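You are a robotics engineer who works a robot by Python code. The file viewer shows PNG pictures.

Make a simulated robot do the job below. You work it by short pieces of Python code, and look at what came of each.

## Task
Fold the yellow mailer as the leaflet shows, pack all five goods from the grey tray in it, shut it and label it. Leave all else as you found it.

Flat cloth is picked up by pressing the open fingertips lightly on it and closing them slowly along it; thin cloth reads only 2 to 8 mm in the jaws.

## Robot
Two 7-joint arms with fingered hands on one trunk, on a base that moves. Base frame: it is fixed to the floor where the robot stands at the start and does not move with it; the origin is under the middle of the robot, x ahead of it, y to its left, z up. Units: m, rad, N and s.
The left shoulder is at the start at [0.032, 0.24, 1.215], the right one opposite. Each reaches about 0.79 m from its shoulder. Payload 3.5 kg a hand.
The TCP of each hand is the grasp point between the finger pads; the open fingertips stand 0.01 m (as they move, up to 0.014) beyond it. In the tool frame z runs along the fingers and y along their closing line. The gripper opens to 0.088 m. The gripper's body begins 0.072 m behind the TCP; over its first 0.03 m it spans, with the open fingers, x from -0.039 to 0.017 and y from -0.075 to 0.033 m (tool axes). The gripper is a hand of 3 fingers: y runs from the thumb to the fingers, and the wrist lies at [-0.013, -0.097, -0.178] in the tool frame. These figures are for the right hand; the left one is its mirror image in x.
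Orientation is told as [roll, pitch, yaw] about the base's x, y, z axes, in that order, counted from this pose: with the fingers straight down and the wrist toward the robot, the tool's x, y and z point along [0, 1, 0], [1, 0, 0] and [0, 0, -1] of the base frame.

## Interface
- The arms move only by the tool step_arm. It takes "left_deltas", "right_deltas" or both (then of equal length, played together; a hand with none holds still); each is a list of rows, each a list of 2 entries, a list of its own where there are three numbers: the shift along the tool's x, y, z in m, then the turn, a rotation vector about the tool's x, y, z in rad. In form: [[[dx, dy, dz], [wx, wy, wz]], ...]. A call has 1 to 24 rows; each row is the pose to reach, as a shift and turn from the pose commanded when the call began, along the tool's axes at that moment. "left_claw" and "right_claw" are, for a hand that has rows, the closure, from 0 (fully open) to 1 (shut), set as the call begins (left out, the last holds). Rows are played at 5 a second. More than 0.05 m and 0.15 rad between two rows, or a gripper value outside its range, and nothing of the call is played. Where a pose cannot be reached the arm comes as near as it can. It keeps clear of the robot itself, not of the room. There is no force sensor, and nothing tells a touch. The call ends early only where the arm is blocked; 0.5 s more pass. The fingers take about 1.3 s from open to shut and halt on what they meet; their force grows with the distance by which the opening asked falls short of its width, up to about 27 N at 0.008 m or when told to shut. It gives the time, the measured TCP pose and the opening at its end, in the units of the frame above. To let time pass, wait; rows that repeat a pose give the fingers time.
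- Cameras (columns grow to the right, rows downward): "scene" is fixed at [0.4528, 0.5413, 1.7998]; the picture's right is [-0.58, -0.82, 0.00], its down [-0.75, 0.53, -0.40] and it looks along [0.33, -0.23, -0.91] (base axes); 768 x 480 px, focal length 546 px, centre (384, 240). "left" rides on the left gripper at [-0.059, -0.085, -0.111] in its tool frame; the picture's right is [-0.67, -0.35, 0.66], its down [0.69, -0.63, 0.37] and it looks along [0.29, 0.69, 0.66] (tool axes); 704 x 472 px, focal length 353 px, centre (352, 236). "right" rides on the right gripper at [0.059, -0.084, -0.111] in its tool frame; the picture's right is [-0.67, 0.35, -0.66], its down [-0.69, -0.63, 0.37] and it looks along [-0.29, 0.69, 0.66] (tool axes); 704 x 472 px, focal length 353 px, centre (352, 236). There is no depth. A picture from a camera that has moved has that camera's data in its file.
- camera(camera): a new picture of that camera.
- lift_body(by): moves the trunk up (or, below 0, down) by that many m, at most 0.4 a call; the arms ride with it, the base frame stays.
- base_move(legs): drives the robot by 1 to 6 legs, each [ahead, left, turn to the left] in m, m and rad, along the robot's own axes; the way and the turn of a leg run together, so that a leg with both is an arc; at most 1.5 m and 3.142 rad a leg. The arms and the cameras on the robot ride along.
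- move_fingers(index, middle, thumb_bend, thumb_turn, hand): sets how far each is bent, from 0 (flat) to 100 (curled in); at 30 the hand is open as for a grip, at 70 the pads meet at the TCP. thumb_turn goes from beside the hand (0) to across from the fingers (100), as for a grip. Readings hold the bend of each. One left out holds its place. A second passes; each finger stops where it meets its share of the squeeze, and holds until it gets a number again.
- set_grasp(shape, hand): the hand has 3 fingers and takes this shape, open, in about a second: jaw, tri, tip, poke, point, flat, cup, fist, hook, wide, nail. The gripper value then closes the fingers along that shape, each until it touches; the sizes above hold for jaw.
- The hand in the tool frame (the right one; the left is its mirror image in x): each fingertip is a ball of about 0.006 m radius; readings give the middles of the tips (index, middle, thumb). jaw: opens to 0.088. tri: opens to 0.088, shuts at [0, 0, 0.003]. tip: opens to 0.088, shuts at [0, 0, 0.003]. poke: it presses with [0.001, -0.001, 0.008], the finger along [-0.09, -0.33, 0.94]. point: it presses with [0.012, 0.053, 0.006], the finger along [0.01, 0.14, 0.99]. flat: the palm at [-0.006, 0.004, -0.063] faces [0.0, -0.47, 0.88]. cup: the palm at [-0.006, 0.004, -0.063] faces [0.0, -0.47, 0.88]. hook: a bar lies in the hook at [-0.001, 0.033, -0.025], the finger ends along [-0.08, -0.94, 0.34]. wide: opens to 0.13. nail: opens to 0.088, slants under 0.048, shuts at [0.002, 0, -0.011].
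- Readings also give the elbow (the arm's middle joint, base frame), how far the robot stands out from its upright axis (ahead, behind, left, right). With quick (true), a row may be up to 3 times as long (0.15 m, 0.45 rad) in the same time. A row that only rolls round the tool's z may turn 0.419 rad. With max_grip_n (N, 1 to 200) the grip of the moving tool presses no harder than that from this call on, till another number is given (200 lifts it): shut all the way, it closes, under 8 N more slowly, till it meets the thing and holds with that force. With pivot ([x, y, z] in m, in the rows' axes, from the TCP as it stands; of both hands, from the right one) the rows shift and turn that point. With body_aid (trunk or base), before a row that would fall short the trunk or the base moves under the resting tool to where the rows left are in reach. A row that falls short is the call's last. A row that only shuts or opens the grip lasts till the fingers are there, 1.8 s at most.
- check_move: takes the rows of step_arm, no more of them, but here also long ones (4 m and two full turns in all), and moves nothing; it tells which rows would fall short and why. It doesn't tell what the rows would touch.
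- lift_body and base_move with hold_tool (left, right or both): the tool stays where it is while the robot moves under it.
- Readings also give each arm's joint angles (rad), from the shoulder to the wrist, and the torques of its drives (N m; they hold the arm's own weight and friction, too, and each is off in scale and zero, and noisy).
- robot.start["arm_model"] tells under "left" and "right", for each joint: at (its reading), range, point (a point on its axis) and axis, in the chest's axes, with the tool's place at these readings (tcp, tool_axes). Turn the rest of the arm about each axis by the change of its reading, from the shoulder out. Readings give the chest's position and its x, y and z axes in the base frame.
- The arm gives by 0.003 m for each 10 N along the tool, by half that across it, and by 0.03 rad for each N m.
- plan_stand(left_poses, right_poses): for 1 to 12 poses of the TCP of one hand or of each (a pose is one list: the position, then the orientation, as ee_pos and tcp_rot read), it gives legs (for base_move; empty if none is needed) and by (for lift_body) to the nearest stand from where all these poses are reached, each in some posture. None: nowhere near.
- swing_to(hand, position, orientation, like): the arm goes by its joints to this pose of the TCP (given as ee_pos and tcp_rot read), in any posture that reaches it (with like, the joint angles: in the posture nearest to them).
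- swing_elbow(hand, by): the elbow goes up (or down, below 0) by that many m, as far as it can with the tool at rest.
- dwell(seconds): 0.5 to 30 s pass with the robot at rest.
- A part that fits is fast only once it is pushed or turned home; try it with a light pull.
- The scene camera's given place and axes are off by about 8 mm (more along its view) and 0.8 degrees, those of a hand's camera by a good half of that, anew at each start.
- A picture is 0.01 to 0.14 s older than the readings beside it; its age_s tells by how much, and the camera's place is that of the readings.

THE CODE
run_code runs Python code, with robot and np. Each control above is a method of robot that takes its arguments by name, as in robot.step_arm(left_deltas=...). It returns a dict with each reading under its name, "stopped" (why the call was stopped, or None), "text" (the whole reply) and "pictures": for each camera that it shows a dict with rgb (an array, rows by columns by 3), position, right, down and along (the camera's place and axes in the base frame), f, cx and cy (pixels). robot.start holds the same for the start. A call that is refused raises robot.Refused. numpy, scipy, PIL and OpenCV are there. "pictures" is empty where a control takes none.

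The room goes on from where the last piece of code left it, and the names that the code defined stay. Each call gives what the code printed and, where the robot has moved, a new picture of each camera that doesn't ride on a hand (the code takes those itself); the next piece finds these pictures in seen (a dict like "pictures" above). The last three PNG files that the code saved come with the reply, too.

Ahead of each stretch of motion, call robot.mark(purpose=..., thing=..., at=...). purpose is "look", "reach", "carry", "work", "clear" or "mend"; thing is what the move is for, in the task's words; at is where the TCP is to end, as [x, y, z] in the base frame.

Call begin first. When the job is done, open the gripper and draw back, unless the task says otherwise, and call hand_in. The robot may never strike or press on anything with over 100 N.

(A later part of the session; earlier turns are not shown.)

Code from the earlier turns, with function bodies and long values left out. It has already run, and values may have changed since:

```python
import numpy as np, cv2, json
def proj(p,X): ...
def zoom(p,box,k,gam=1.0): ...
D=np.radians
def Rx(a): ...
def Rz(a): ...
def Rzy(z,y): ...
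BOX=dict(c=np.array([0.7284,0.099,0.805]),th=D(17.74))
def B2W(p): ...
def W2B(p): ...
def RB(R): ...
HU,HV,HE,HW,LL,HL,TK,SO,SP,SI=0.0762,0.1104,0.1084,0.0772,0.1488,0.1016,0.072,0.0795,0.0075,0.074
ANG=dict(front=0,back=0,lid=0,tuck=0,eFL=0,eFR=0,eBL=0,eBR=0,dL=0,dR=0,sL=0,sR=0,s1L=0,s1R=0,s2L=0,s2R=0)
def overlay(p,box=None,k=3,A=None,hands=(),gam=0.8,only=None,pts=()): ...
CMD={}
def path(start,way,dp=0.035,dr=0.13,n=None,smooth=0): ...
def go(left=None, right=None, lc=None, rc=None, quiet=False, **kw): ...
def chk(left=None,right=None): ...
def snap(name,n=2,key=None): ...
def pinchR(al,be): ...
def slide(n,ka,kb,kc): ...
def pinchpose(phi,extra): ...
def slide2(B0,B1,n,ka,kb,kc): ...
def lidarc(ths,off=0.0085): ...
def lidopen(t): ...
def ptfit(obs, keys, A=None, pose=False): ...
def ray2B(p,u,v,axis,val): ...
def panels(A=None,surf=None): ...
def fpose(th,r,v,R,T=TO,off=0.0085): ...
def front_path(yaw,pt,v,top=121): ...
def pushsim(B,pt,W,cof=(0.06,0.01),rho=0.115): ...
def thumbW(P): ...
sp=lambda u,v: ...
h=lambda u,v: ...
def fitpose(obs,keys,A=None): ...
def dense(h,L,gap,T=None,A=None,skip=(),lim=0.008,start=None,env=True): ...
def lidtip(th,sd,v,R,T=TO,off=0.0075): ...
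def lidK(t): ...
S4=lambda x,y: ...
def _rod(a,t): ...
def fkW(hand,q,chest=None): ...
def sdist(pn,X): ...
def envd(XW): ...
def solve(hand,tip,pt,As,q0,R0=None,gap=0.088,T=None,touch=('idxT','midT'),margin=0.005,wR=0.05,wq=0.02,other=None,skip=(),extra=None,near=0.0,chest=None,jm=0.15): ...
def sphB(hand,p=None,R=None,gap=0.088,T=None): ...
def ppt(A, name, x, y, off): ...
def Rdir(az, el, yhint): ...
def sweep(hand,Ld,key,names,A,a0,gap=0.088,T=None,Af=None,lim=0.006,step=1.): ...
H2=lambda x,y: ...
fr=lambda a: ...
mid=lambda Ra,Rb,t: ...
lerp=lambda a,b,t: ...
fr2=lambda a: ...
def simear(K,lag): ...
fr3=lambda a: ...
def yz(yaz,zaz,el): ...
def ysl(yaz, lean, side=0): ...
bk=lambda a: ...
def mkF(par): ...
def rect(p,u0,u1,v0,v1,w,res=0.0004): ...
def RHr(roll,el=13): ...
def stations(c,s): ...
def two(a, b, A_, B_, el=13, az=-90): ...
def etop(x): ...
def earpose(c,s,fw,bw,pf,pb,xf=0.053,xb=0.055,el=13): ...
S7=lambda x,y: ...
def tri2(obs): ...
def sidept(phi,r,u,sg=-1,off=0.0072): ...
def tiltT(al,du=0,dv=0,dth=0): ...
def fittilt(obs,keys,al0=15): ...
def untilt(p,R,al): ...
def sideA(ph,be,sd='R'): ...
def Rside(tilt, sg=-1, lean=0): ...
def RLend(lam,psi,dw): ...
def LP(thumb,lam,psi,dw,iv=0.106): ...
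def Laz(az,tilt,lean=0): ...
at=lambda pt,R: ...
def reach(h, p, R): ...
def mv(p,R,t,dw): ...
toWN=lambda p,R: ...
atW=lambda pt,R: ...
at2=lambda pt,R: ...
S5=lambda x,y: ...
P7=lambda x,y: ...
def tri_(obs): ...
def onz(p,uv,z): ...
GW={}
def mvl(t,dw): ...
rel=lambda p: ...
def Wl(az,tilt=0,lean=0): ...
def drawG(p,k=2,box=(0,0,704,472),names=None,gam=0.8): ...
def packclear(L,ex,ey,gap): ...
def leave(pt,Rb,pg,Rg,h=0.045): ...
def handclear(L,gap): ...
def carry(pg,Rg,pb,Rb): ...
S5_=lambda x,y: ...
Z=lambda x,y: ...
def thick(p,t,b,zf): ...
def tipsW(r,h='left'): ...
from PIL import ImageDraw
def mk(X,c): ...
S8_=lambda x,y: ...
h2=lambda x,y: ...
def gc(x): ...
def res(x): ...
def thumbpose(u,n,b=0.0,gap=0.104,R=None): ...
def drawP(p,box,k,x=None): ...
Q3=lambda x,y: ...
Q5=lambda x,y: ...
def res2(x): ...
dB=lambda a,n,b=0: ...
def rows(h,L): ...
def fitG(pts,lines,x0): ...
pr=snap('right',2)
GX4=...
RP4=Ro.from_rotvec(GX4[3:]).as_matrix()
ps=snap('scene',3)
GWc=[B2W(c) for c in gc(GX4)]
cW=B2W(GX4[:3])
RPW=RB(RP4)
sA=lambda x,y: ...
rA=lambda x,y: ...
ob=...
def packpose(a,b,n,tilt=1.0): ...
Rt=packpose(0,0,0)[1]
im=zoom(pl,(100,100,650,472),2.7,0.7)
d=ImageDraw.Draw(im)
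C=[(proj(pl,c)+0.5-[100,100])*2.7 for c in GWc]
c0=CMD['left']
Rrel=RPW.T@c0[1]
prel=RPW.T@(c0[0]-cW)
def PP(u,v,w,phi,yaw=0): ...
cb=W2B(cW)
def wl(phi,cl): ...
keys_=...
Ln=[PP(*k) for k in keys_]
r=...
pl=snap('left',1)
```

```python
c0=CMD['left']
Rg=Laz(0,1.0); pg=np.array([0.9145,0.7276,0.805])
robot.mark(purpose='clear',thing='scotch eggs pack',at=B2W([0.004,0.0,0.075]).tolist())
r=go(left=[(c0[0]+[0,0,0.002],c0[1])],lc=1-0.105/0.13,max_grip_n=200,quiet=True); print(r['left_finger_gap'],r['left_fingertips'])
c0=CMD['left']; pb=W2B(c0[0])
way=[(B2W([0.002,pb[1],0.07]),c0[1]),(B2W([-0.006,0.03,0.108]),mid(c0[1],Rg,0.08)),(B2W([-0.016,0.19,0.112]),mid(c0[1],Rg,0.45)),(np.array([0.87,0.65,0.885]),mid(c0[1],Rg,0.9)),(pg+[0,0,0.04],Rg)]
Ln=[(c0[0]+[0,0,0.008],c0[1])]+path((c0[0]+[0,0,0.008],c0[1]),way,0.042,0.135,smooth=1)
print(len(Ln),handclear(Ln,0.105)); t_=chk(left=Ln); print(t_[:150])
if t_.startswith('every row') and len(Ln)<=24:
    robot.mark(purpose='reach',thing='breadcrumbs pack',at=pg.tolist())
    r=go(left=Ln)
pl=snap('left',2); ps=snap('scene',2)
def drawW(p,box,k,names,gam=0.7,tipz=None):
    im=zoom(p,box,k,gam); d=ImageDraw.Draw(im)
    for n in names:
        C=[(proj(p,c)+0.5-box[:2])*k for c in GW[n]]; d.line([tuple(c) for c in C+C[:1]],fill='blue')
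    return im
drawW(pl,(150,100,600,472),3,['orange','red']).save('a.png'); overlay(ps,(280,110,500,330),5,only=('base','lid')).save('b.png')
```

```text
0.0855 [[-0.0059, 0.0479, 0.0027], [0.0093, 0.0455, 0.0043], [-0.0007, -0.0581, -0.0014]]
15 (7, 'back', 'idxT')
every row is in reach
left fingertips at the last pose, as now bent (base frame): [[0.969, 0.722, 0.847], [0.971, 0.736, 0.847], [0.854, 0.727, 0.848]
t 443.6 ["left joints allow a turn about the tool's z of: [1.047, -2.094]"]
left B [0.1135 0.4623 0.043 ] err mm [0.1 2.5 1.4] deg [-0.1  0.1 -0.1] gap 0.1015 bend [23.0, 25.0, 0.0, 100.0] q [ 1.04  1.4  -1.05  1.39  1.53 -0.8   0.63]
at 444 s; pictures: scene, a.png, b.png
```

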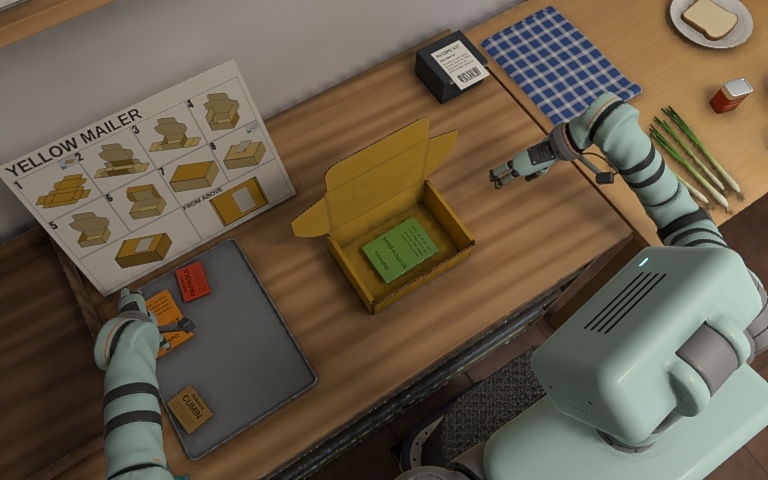

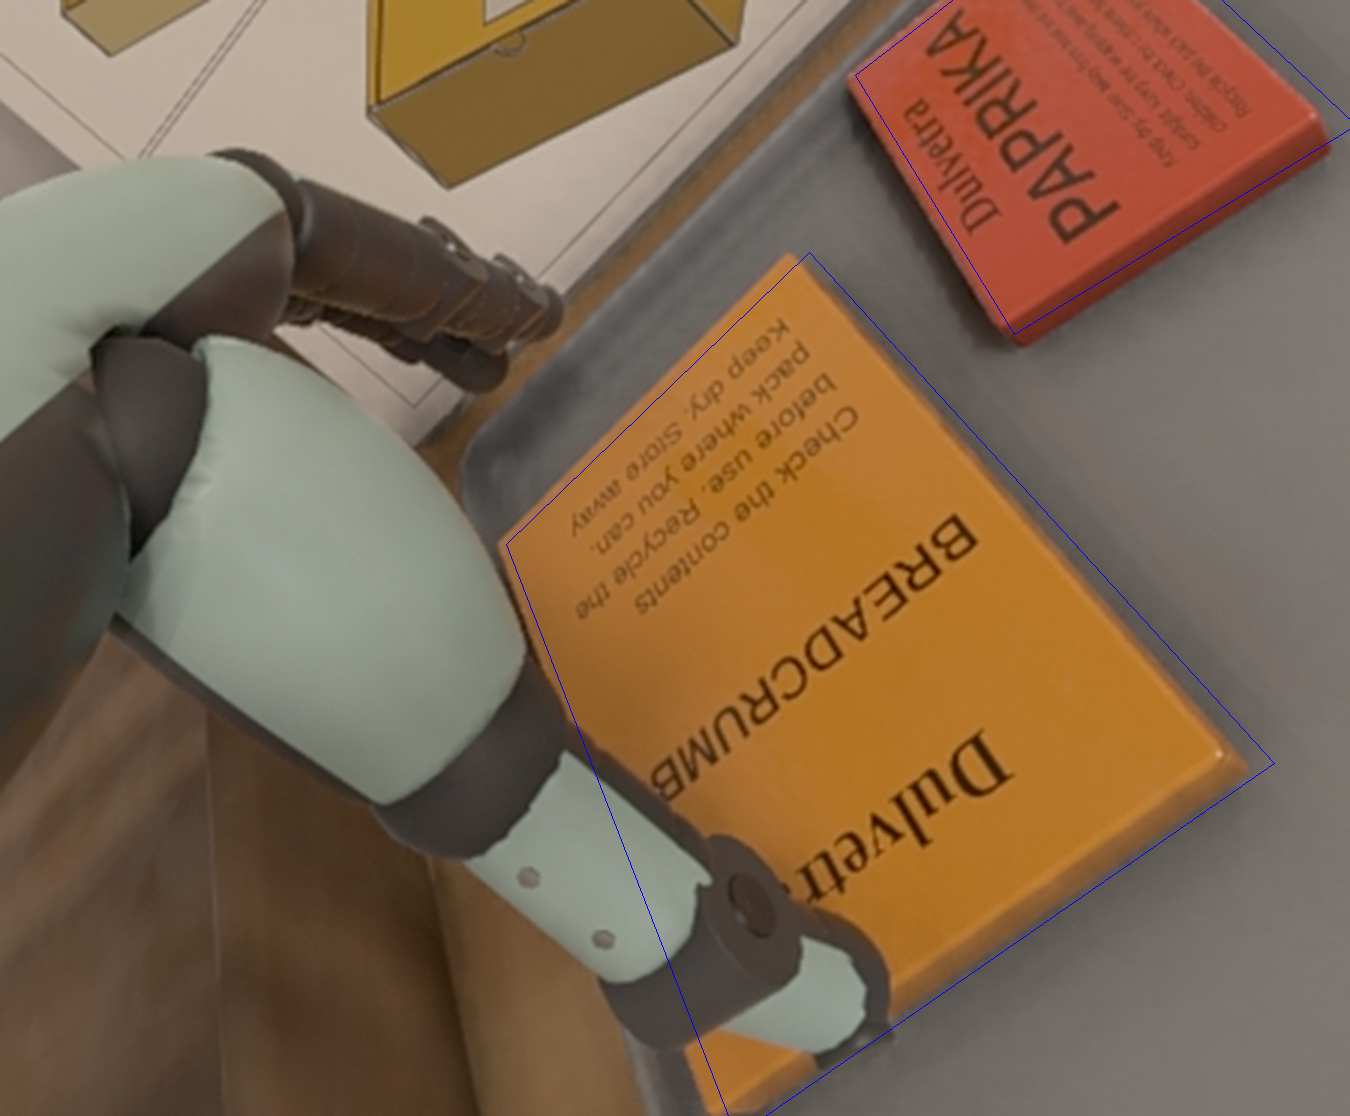

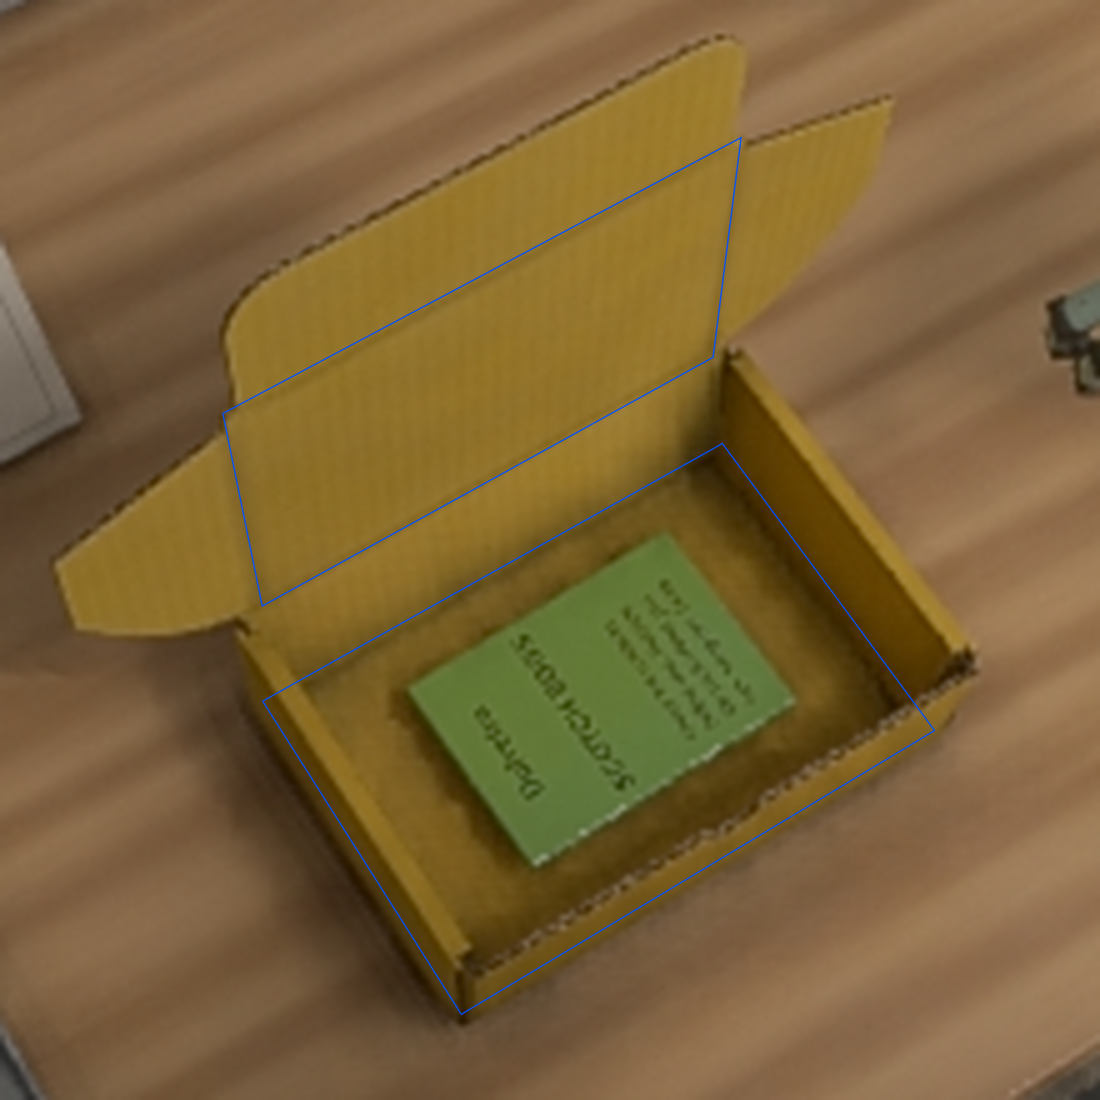

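```python
Q=lambda x,y:np.array([150+x/3-0.5,100+y/3-0.5])
for z in (0.815,0.8163): print(z,[onz(pl,Q(*q),z).round(4) for q in [(791,254),(497,545),(712,1112),(1222,756)]])
print(thick(pl,Q(1222,756),Q(1248,768),0.8062),thick(pl,Q(1316,122),Q(1331,151),0.8062),thick(pl,Q(1012,320),Q(1021,347),0.8062))
print([onz(pl,Q(*q),0.816).round(4) for q in [(847,77),(1012,320),(1316,122)]])
print('rim',[onz(pl,Q(*q),0.814).round(4) for q in [(880,40),(560,365),(470,445),(640,1090)]])
print(tipsW(r))
zoom(pl,(0,0,704,472),2,0.7).save('a.png')
```

```text
0.815 [array([0.9701, 0.6872, 0.815 ]), array([0.9715, 0.7724, 0.815 ]), array([0.8617, 0.7724, 0.815 ]), array([0.8609, 0.6888, 0.815 ])]
0.8163 [array([0.9688, 0.6871, 0.8163]), array([0.9701, 0.7715, 0.8163]), array([0.8614, 0.7715, 0.8163]), array([0.8606, 0.6887, 0.8163])]
(array([0.8606, 0.6883, 0.8062]), np.float64(0.010599999999999998), np.float64(0.960942984818822)) (array([0.9164, 0.6234, 0.8062]), np.float64(0.007599999999999999), np.float64(1.1102179572060764)) (array([0.9267, 0.6709, 0.8062]), np.float64(0.006899999999999999), np.float64(4.114622005943187))
[array([0.9926, 0.6568, 0.816 ]), array([0.9247, 0.6692, 0.816 ]), array([0.9152, 0.6245, 0.816 ])]
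rim [array([0.9955, 0.6475, 0.814 ]), array([0.9985, 0.7405, 0.814 ]), array([1.0024, 0.7703, 0.814 ]), array([0.8698, 0.7836, 0.814 ])]
[[0.9723 0.7259 0.8478]
 [0.9724 0.7389 0.8481]
 [0.8561 0.7305 0.8496]]
at 444 s; pictures: a.png
```

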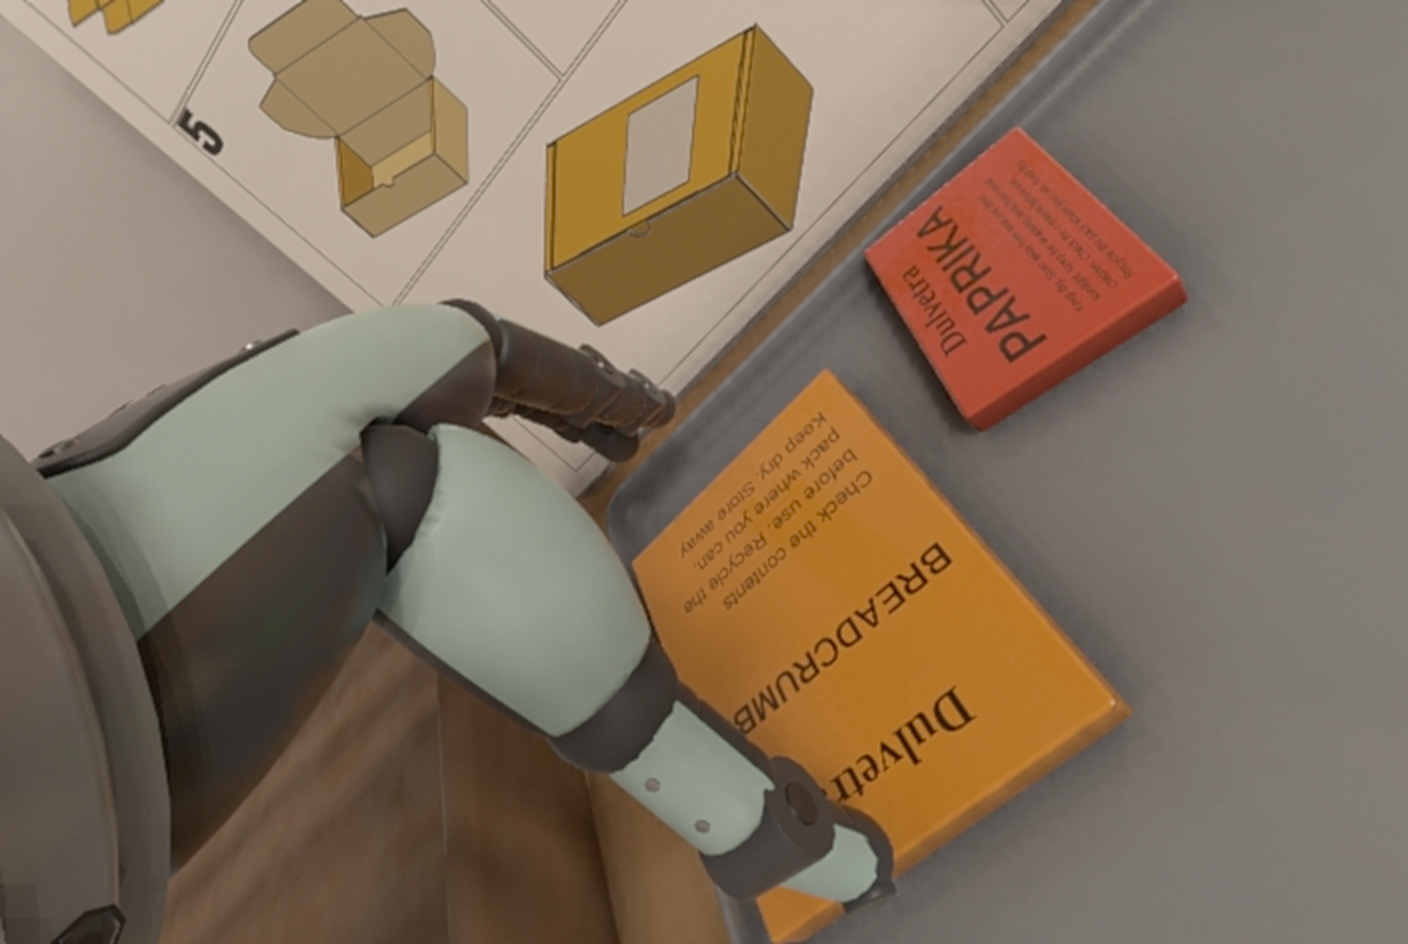

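```python
GW['orange']=np.array([[0.9688,0.6871,0.8165],[0.9701,0.7715,0.8165],[0.8614,0.7715,0.8165],[0.8606,0.6887,0.8165]])
Rg=Laz(-0.6,1.0); pg=np.array([0.9148,0.7275,0.8052])
r=go(left=[(pg+[0,0,h_],Rg) for h_ in (0.033,0.025,0.017,0.010,0.004,0.0)],lc=1-0.120/0.13)
print(r['left_fingertips'],tipsW(r))
T=tipsW(r)
if T[:,2].max()<0.820:
    r=go(left=[(pg,Rg)],lc=1.0,max_grip_n=6); print(r['left_fingertips'],tipsW(r))
pl=snap('left',2); drawW(pl,(150,100,600,472),3,['orange']).save('a.png')
```

```text
t 445.8 ["left joints allow a turn about the tool's z of: [0.0, -2.094]"]
left B [0.1124 0.4601 0.0025] err mm [-1.5  0.5  0.7] deg [-0.3  0.2  0.3] gap 0.1206 bend [18.0, 19.0, 0.0, 100.0] q [ 0.99  1.33 -1.06  1.34  1.47 -0.72  0.61]
[[-0.0044, 0.0667, -0.0081], [0.0094, 0.0661, -0.0067], [0.0, -0.0657, -0.0088]] [[0.9799 0.7233 0.815 ]
 [0.9793 0.7371 0.8135]
 [0.8475 0.7284 0.8138]]
t 446.7 ["left joints allow a turn about the tool's z of: [0.0, -2.094]"]
left B [0.1118 0.4594 0.0039] err mm [-2.1 -0.1  2.1] deg [-0.3  0.   0.2] gap 0.1128 bend [23.0, 24.0, 0.0, 100.0] q [ 0.98  1.33 -1.06  1.34  1.46 -0.72  0.61]
[[-0.0048, 0.0606, -0.0036], [0.0086, 0.0601, -0.0011], [0.0001, -0.0638, -0.0072]] [[0.9732 0.7222 0.812 ]
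 [0.9728 0.7356 0.8094]
 [0.8488 0.728  0.8134]]
at 447 s; pictures: scene, a.png
```

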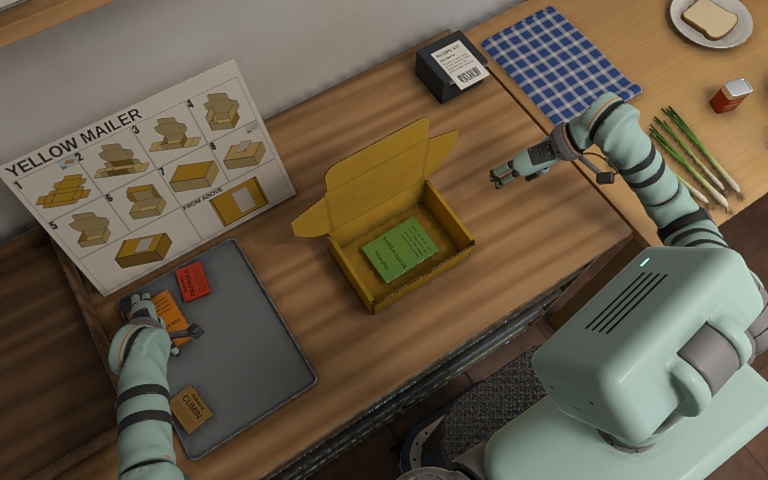

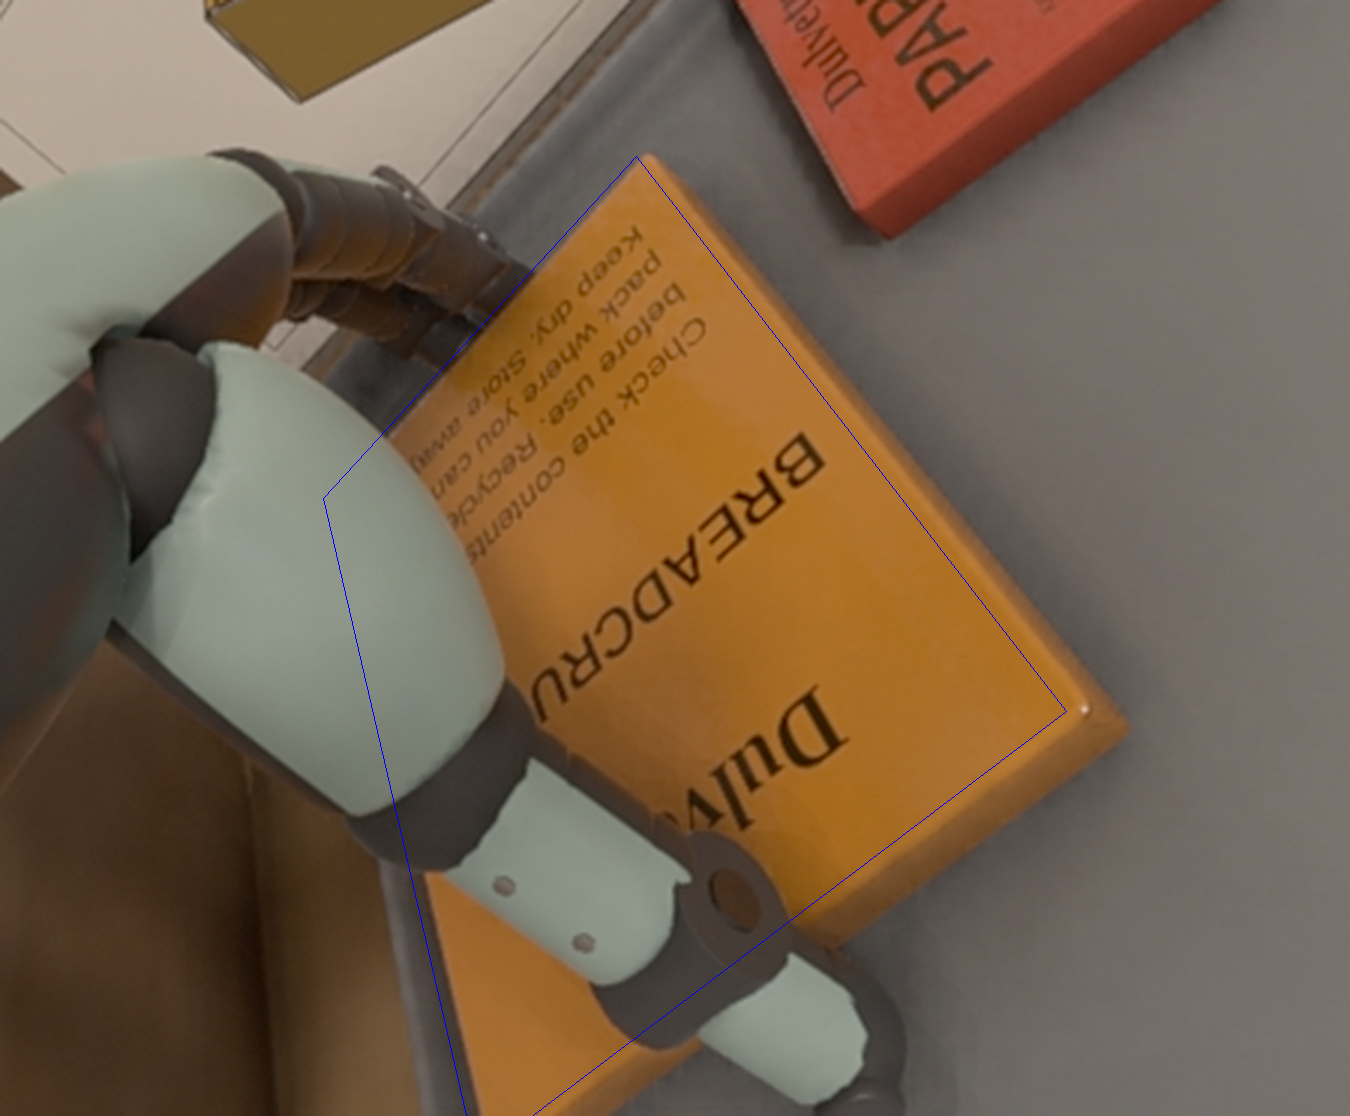

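```python
def rectW(c,az,lx,ly):
    R=Rz(D(az))[:2,:2]; return np.array([np.array(c[:2])+R@np.array([a*lx/2,b*ly/2]) for a,b in [(1,1),(1,-1),(-1,-1),(-1,1)]])
def pdist2(Pa,Pb):
    def sd(Pn,X):
        e=np.roll(Pn,-1,0)-Pn; dq=X[:,None]-Pn[None]; t=np.clip((dq*e).sum(2)/(e*e).sum(1),0,1); dm=np.linalg.norm(dq-t[...,None]*e,axis=2).min(1)
        cr=e[:,0]*dq[...,1]-e[:,1]*dq[...,0]; dm[(cr>=0).all(1)|(cr<=0).all(1)]*=-1; return dm.min()
    return min(sd(Pa,Pb),sd(Pb,Pa)) if len(Pb)>3 else sd(Pa,Pb)
GW['red']=np.array([[0.9835,0.6105,0.814],[0.9945,0.6565,0.814],[0.926,0.670,0.814],[0.9162,0.6236,0.814]])
zc=0.8078
ky=[(0.9148,0.7275,0.8065,-0.6),(0.903,0.7235,zc,-1),(0.884,0.716,zc,-4),(0.864,0.706,zc,-11),(0.848,0.694,zc,-19),(0.836,0.681,zc,-27),(0.827,0.669,zc,-35),(0.821,0.659,zc,-43),(0.817,0.651,zc,-51),(0.814,0.645,zc,-59),(0.812,0.641,zc,-67),(0.811,0.638,zc,-75),(0.810,0.636,zc,-82),(0.810,0.635,zc,-87),(0.810,0.635,zc-0.0005,-90)]
Ln=[(np.array(k[:3]),Laz(k[3],1.0)) for k in ky]
for k,(p,R) in zip(ky,Ln):
    Pk=rectW(p+R@np.array([0.002,0,0]),k[3],0.109,0.084); Tt=(p+np.array([[-0.005,0.061,0],[0.009,0.061,0],[0,-0.064,0]])@R.T)[:,:2]
    print(k[3],[round(pdist2(GW[n][:,:2],Pk)*1000) for n in ('red','cumin')],[round(pdist2(GW[n][:,:2],Tt)*1000-7) for n in ('red','cumin')],round(Pk[:,1].max(),3),round(min(Pk[:,1].min(),Tt[:,1].min()-0.007),3))
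print(chk(left=Ln)[:400])
```

```text
-0.6 [17, 80] [53, 64] 0.772 0.687
-1 [13, 68] [47, 52] 0.768 0.683
-4 [3, 50] [33, 35] 0.764 0.672
-11 [13, 33] [13, 19] 0.76 0.656
-19 [27, 22] [14, 12] 0.753 0.638
-27 [31, 19] [22, 15] 0.745 0.621
-35 [29, 20] [30, 19] 0.736 0.605
-43 [31, 26] [37, 22] 0.728 0.593
-51 [33, 32] [49, 24] 0.721 0.583
-59 [37, 38] [61, 26] 0.714 0.578
-67 [45, 42] [73, 27] 0.708 0.575
-75 [54, 45] [84, 29] 0.702 0.571
-82 [59, 45] [93, 32] 0.696 0.568
-87 [61, 43] [99, 36] 0.692 0.567
-90 [62, 41] [102, 38] 0.69 0.567
every row is in reach
left fingertips at the last pose, as now bent (base frame): [[0.804, 0.574, 0.813], [0.818, 0.574, 0.811], [0.809, 0.698, 0.814]]
at 447 s; pictures: scene
```

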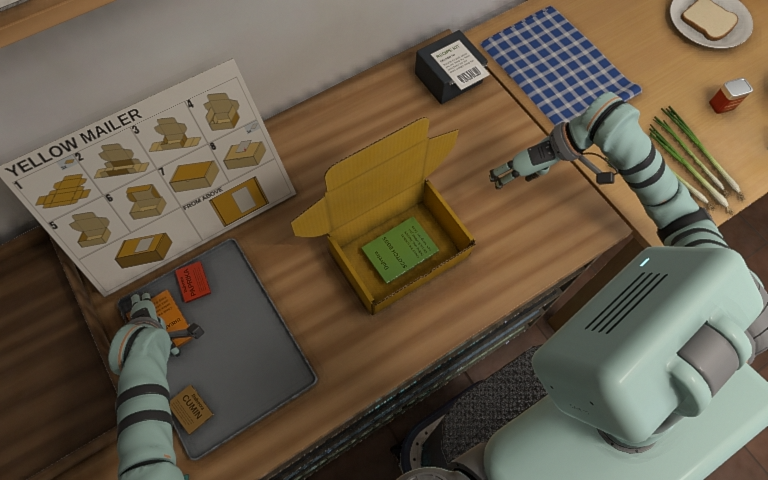

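```python
ky[1]=(0.903,0.7258,zc,-0.8); ky[2]=(0.884,0.7222,zc,-2.5); ky[3]=(0.864,0.711,zc,-9.5); ky[4]=(0.848,0.696,zc,-18)
Ln=[(np.array(k[:3]),Laz(k[3],1.0)) for k in ky]
robot.mark(purpose='work',thing='breadcrumbs pack',at=Ln[-1][0].tolist())
r=go(left=Ln); print(r['left_fingertips'],tipsW(r))
pl=snap('left',2); ps=snap('scene',2)
GW['orange']=np.c_[rectW([0.812,0.635],-90,0.109,0.084),np.full(4,0.8165)]
drawW(pl,(150,100,600,472),3,['orange']).save('a.png'); drawW(ps,(110,225,330,470),4,['orange','red','cumin']).save('b.png')
```

```text
Traceback (most recent call last):
  File "code199", line 4, in <module>
    r=go(left=Ln); print(r['left_fingertips'],tipsW(r))
Refused: row 6 steps farther than a row can; nothing moved
at 447 s; pictures: scene
```

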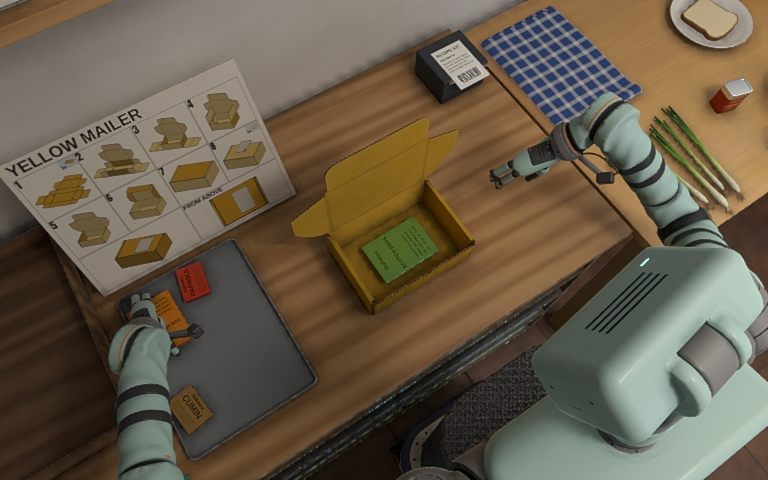

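```python
azs=[-0.6,-0.8,-2.5,-9.5,-17.5,-25.8,-34,-42.2,-50.4,-58.6,-66.8,-75,-82,-87,-90]
Ln=[(np.array(k[:3]),Laz(a_,1.0)) for k,a_ in zip(ky,azs)]
r=go(left=Ln); print(r['left_fingertips'],tipsW(r))
pl=snap('left',2); ps=snap('scene',2)
GW['orange']=np.c_[rectW([0.812,0.635],-90,0.109,0.084),np.full(4,0.8165)]
drawW(pl,(150,100,600,472),3,['orange']).save('a.png'); drawW(ps,(110,225,330,470),4,['orange','red','cumin']).save('b.png')
```

```text
t 450.7 ["left joints allow a turn about the tool's z of: [3.142, -0.873]"]
left B [0.0141 0.3597 0.0057] err mm [-1.3 -0.8  1.8] deg [-0.1  0.2 -0. ] gap 0.1083 bend [25.0, 25.0, 0.0, 100.0] q [ 0.89  1.25 -0.85  1.31  2.54 -1.48 -1.07]
[[-0.0052, 0.0584, -0.0042], [0.0098, 0.0582, -0.0005], [0.0001, -0.0607, -0.0053]] [[0.8035 0.5759 0.8144]
 [0.8185 0.576  0.8107]
 [0.8088 0.695  0.8132]]
at 451 s; pictures: scene, a.png, b.png
```

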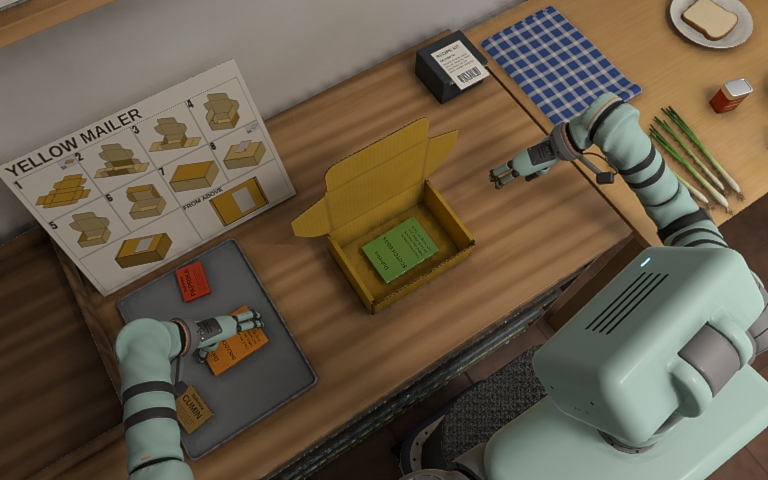

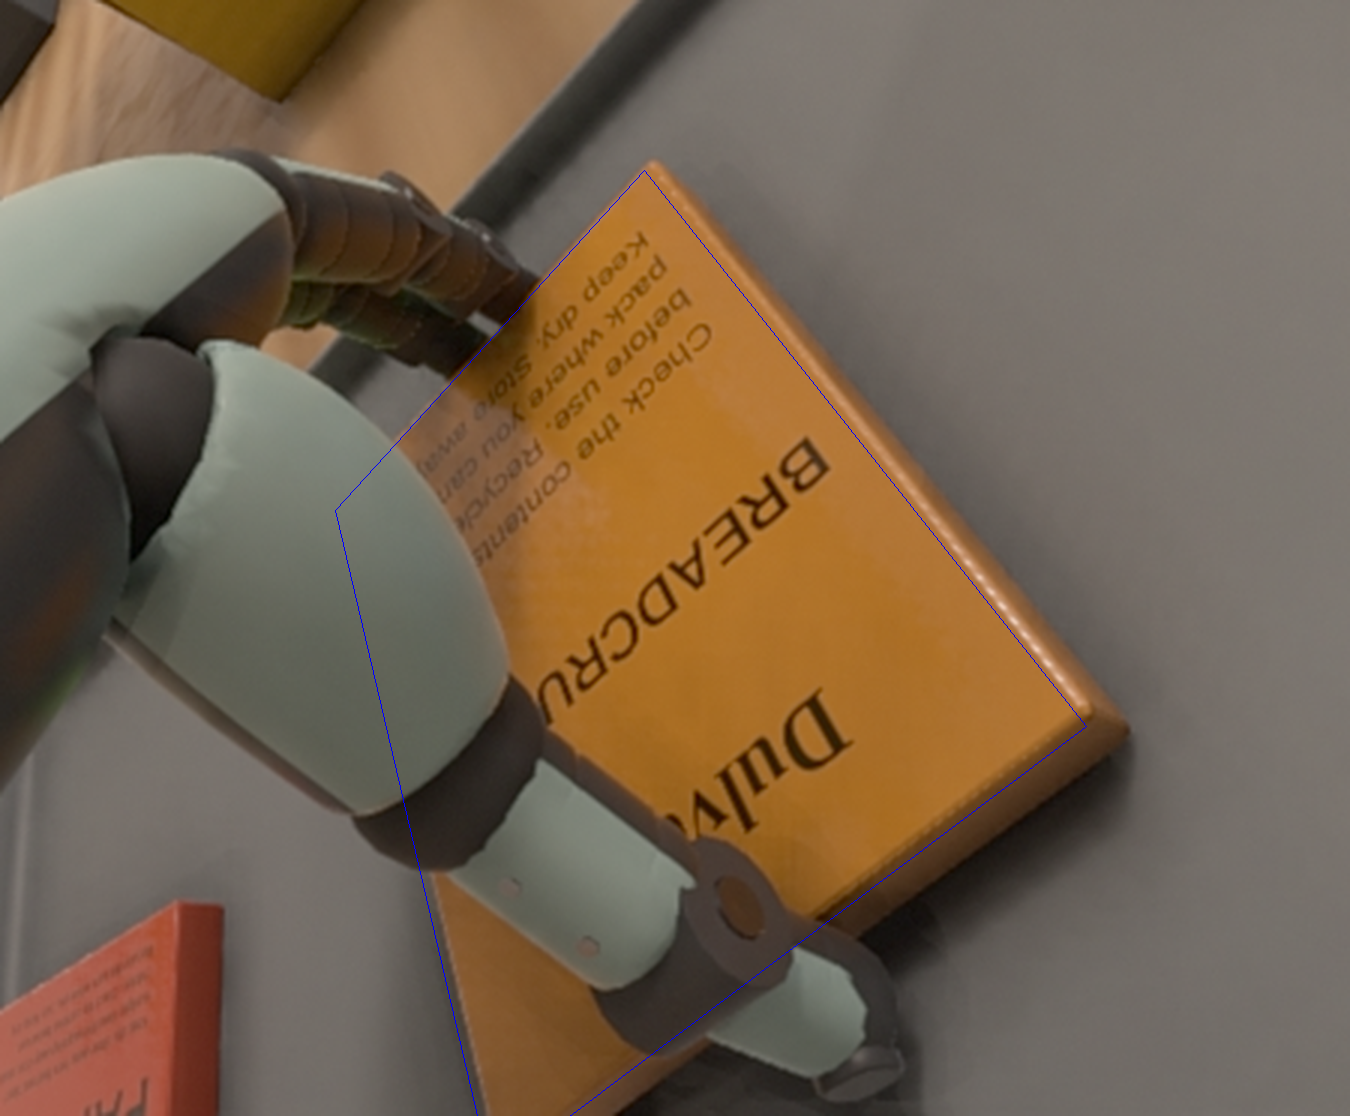

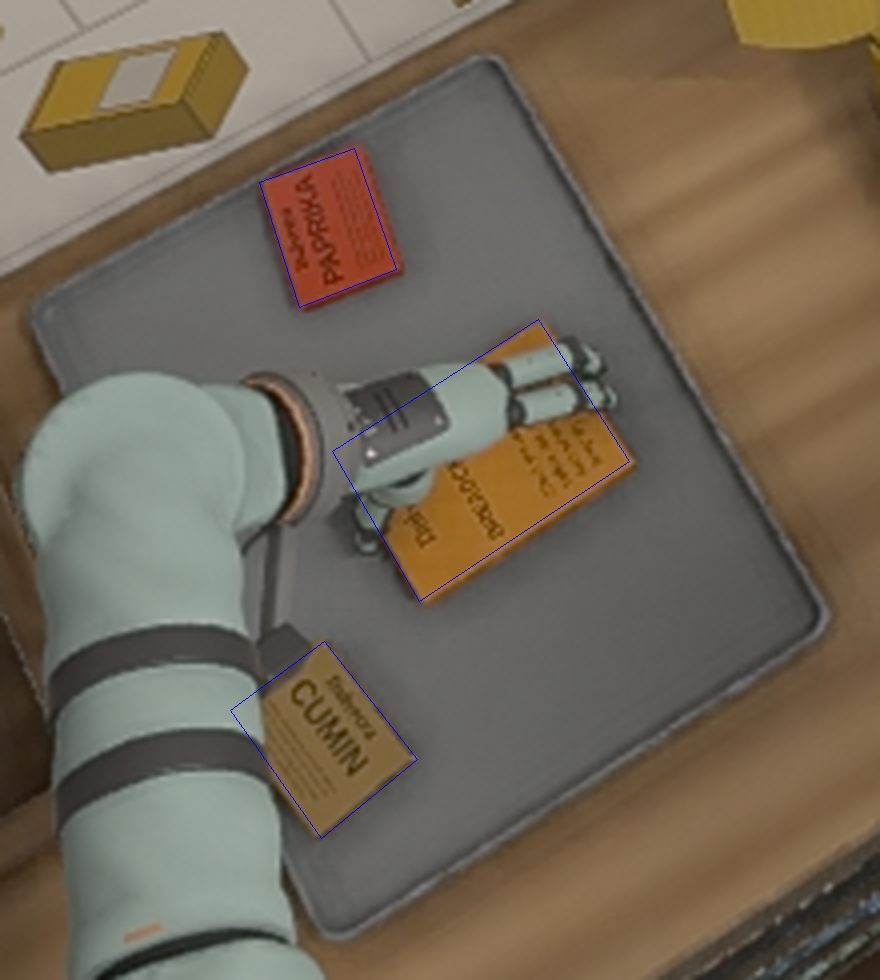

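```python
C4=[onz(pl,Q(*q),0.8172) for q in [(652,162),(1088,713)]]; print(C4)
co=np.array([(C4[0][0]+C4[1][0])/2+0.0418,(C4[0][1]+C4[1][1])/2]); print(co)
c0=CMD['left']; Rg=Laz(0,1.2); pg=np.array([co[0]+0.0015,co[1]-0.001,0.8110])
robot.mark(purpose='reach',thing='breadcrumbs pack',at=pg.tolist())
r=go(left=[c0],lc=1-0.119/0.13,max_grip_n=200,quiet=True); print(r['left_fingertips'])
p1=np.array([pg[0],pg[1],0.831]); R1=Laz(-82,1.1)
Ln=[(c0[0]+[0,0,0.010],c0[1]),(p1,R1)]+[(p1,R1@Rz(-D(a_))) for a_ in (22,45,66)]
r=go(left=Ln,quiet=True)
c1=CMD['left']
Ln=[(pg+[0,0,0.019],mid(c1[1],Rg,0.45)),(pg+[0,0,0.017],mid(c1[1],Rg,0.9)),(pg+[0,0,0.013],Rg),(pg+[0,0,0.006],Rg),(pg,Rg)]
r=go(left=Ln,lc=1-0.098/0.13); print(r['left_fingertips'],tipsW(r))
pl=snap('left',2)
GW['orange']=np.c_[rectW(co,-90,0.109,0.084),np.full(4,0.8165)]
drawW(pl,(150,100,600,472),3,['orange']).save('a.png')
```

```text
[array([0.7681, 0.5815, 0.8172]), array([0.769 , 0.6889, 0.8172])]
[0.8103 0.6352]
[[-0.0061, 0.0635, -0.0069], [0.0089, 0.0654, -0.0057], [-0.0002, -0.0664, -0.0077]]
t 455.0 ["left joints allow a turn about the tool's z of: [0.349, -1.222]"]
left B [0.0154 0.3595 0.0067] err mm [-1.8 -0.3 -0.9] deg [-0.3  0.4 -0.2] gap 0.095 bend [29.0, 27.0, 20.0, 98.0] q [ 0.82  1.49 -1.    1.97  1.   -0.93  1.36]
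[[-0.0053, 0.0527, 0.0004], [0.0094, 0.0546, 0.0015], [0.0002, -0.054, -0.0003]] [[0.8627 0.6284 0.8105]
 [0.8647 0.6431 0.8093]
 [0.756  0.6343 0.8096]]
at 455 s; pictures: scene, a.png
```

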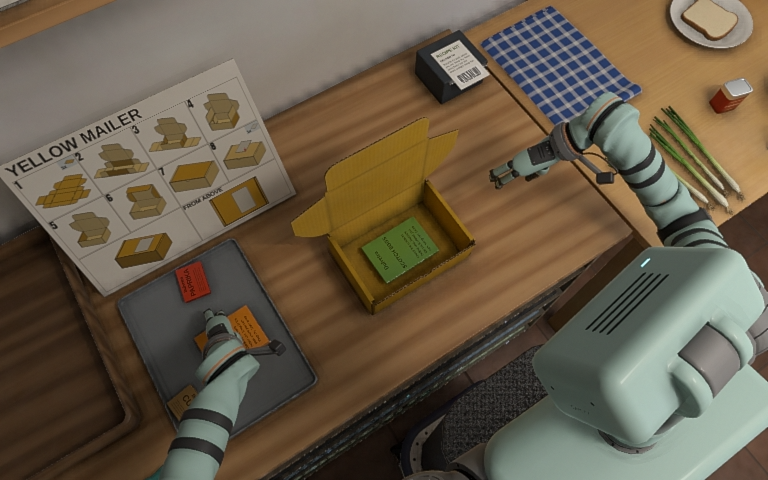

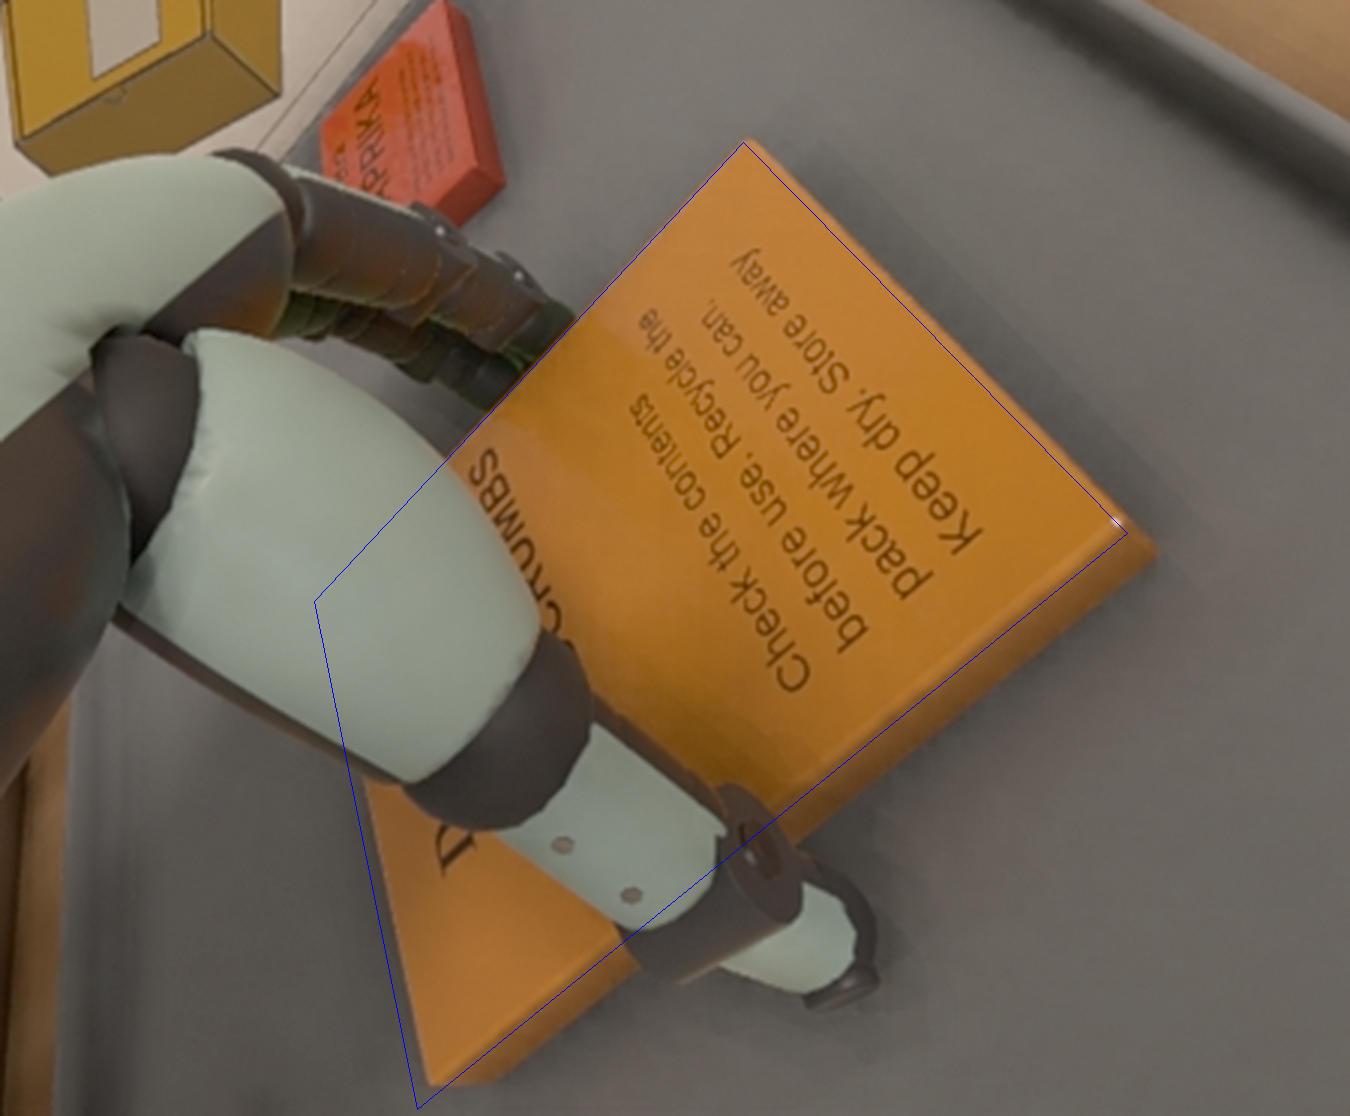

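```python
r=go(left=[(pg+[0,0,0.0004],Rg)]*3,lc=1.0,max_grip_n=8); print(r['left_fingertips'],tipsW(r))
pl=snap('left',2)
drawW(pl,(150,100,600,472),3,['orange']).save('a.png')
```

```text
t 456.3 ["left joints allow a turn about the tool's z of: [0.349, -1.222]"]
left B [0.0153 0.3605 0.0088] err mm [-1.8  0.7  0.8] deg [-0.2  0.1  0.1] gap 0.0882 bend [31.0, 33.0, 30.0, 99.0] q [ 0.82  1.49 -1.    1.98  1.   -0.94  1.37]
[[-0.0041, 0.0496, 0.0005], [0.0089, 0.0468, 0.0023], [0.0, -0.0491, 0.0016]] [[0.8596 0.6309 0.8127]
 [0.8568 0.6439 0.8108]
 [0.7609 0.6348 0.8097]]
at 456 s; pictures: scene, a.png
```

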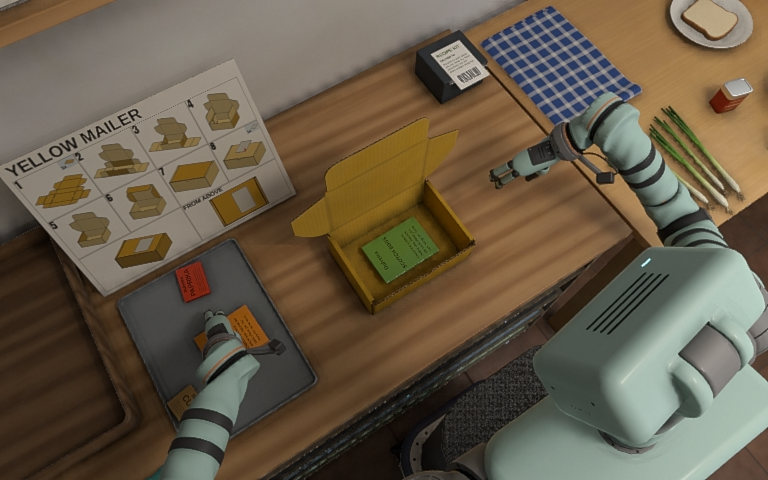

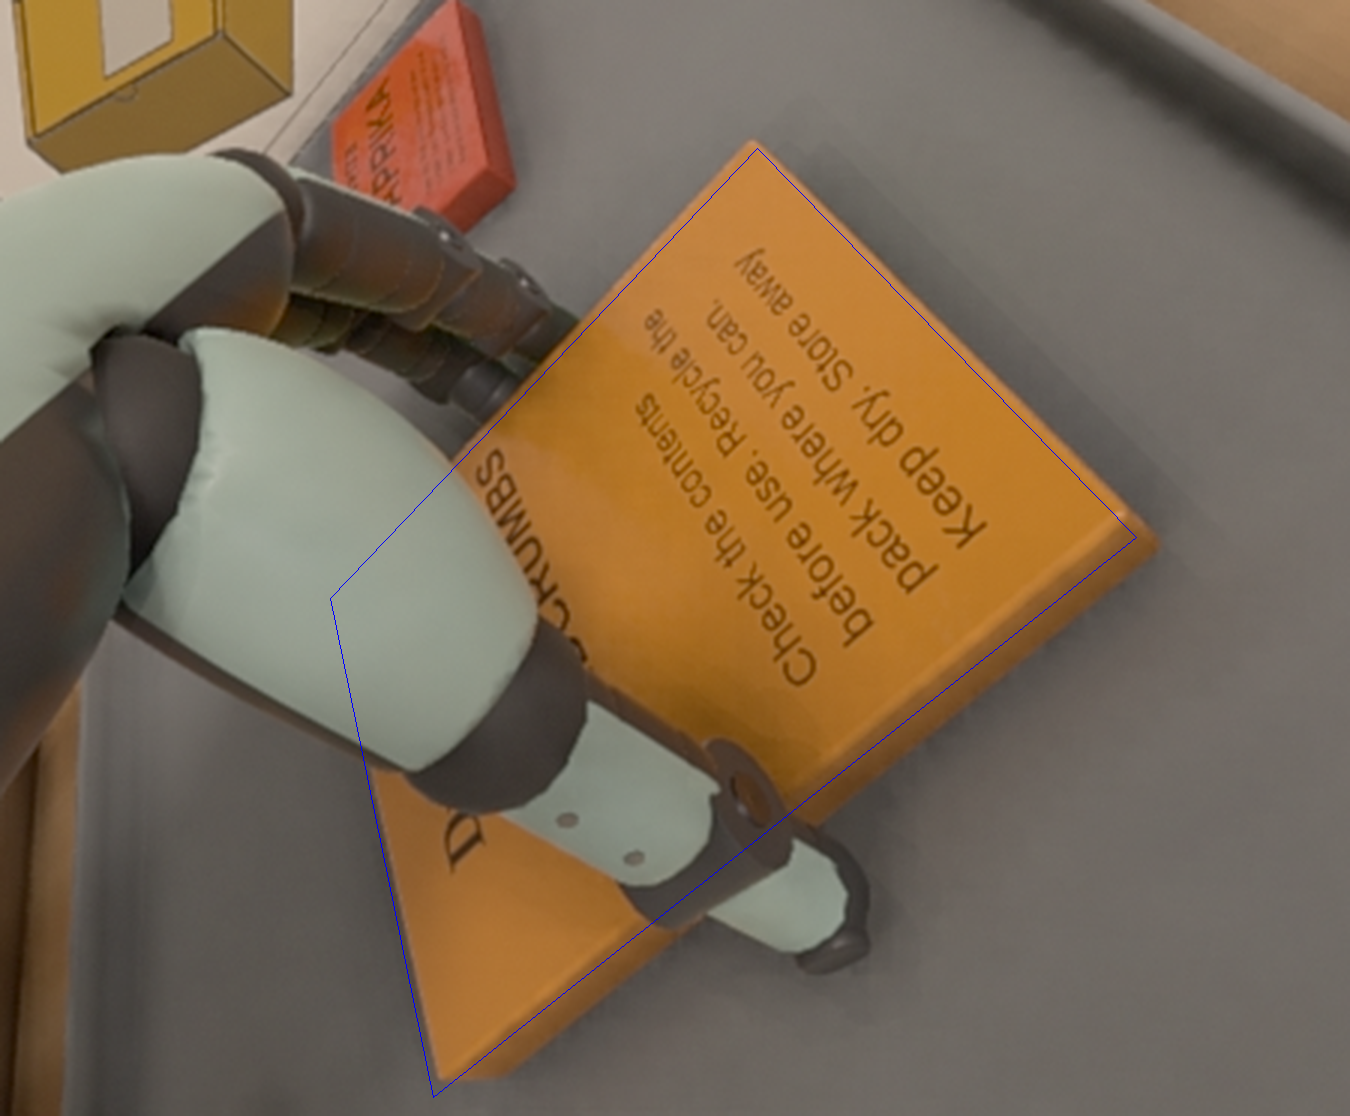

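```python
gb=np.array([W2B(onz(ps,sA(*q),BOX['c'][2]+0.019)) for q in [(409,690),(667,533),(795,703),(535,865)]]); print(gb.round(4),gb.mean(0))
Rb=Laz(0,1.2); p0=pg+[0,0,0.016]; top=BOX['c'][2]
pt=B2W([0.0055,0.0005,0.0265]); RbW=RB(Rb)
way=[(p0+[-0.002,-0.006,0.02],Rg),(np.array([0.79,0.555,top+0.098]),mid(Rg,RbW,0.25)),(B2W([-0.008,0.19,0.112]),mid(Rg,RbW,0.65)),(B2W([-0.002,0.09,0.114]),mid(Rg,RbW,0.94)),(B2W([0.004,0.015,0.103]),RbW),(B2W([0.0055,0.001,0.072]),RbW),(pt+[0,0,0.013],RbW)]
Lc_=[(p0+[0,-0.001,0.012],Rg)]+path((p0+[0,-0.001,0.012],Rg),way,0.032,0.13,smooth=1)+[(pt+[0,0,0.005],RbW),(pt,RbW)]
print(len(Lc_),packclear(Lc_,0.109,0.084,0.085),chk(left=Lc_)[:40])
robot.mark(purpose='carry',thing='breadcrumbs pack',at=pt.tolist())
r=go(left=[(pg+[0,0,h_],Rg) for h_ in (0.0015,0.003,0.006,0.010,0.016)]); print(r['left_fingertips'],tipsW(r))
pl2=snap('left',1); zoom(pl2,(150,100,600,472),3,0.7).save('a.png')
```

```text
[[ 0.0436  0.0621  0.019 ]
 [ 0.0476 -0.0618  0.019 ]
 [-0.0413 -0.0637  0.019 ]
 [-0.0443  0.0586  0.019 ]] [ 0.0014 -0.0012  0.019 ]
17 ((0.02043740565551289, 's2L'), (16, 'back', 'idxT')) every row is in reach
left fingertips at
t 457.6 ["left joints allow a turn about the tool's z of: [0.349, -1.222]"]
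left B [0.0149 0.3585 0.024 ] err mm [-2.3 -1.3  0.4] deg [-0.1  0.3  0.3] gap 0.0811 bend [31.0, 33.0, 35.0, 97.0] q [ 0.84  1.52 -0.99  2.    1.05 -0.96  1.36]
[[-0.0049, 0.0486, 0.0032], [0.0089, 0.0468, 0.0023], [0.0009, -0.0468, 0.0021]] [[0.8582 0.6282 0.825 ]
 [0.8563 0.642  0.8258]
 [0.7627 0.6336 0.8245]]
at 458 s; pictures: scene, a.png
```

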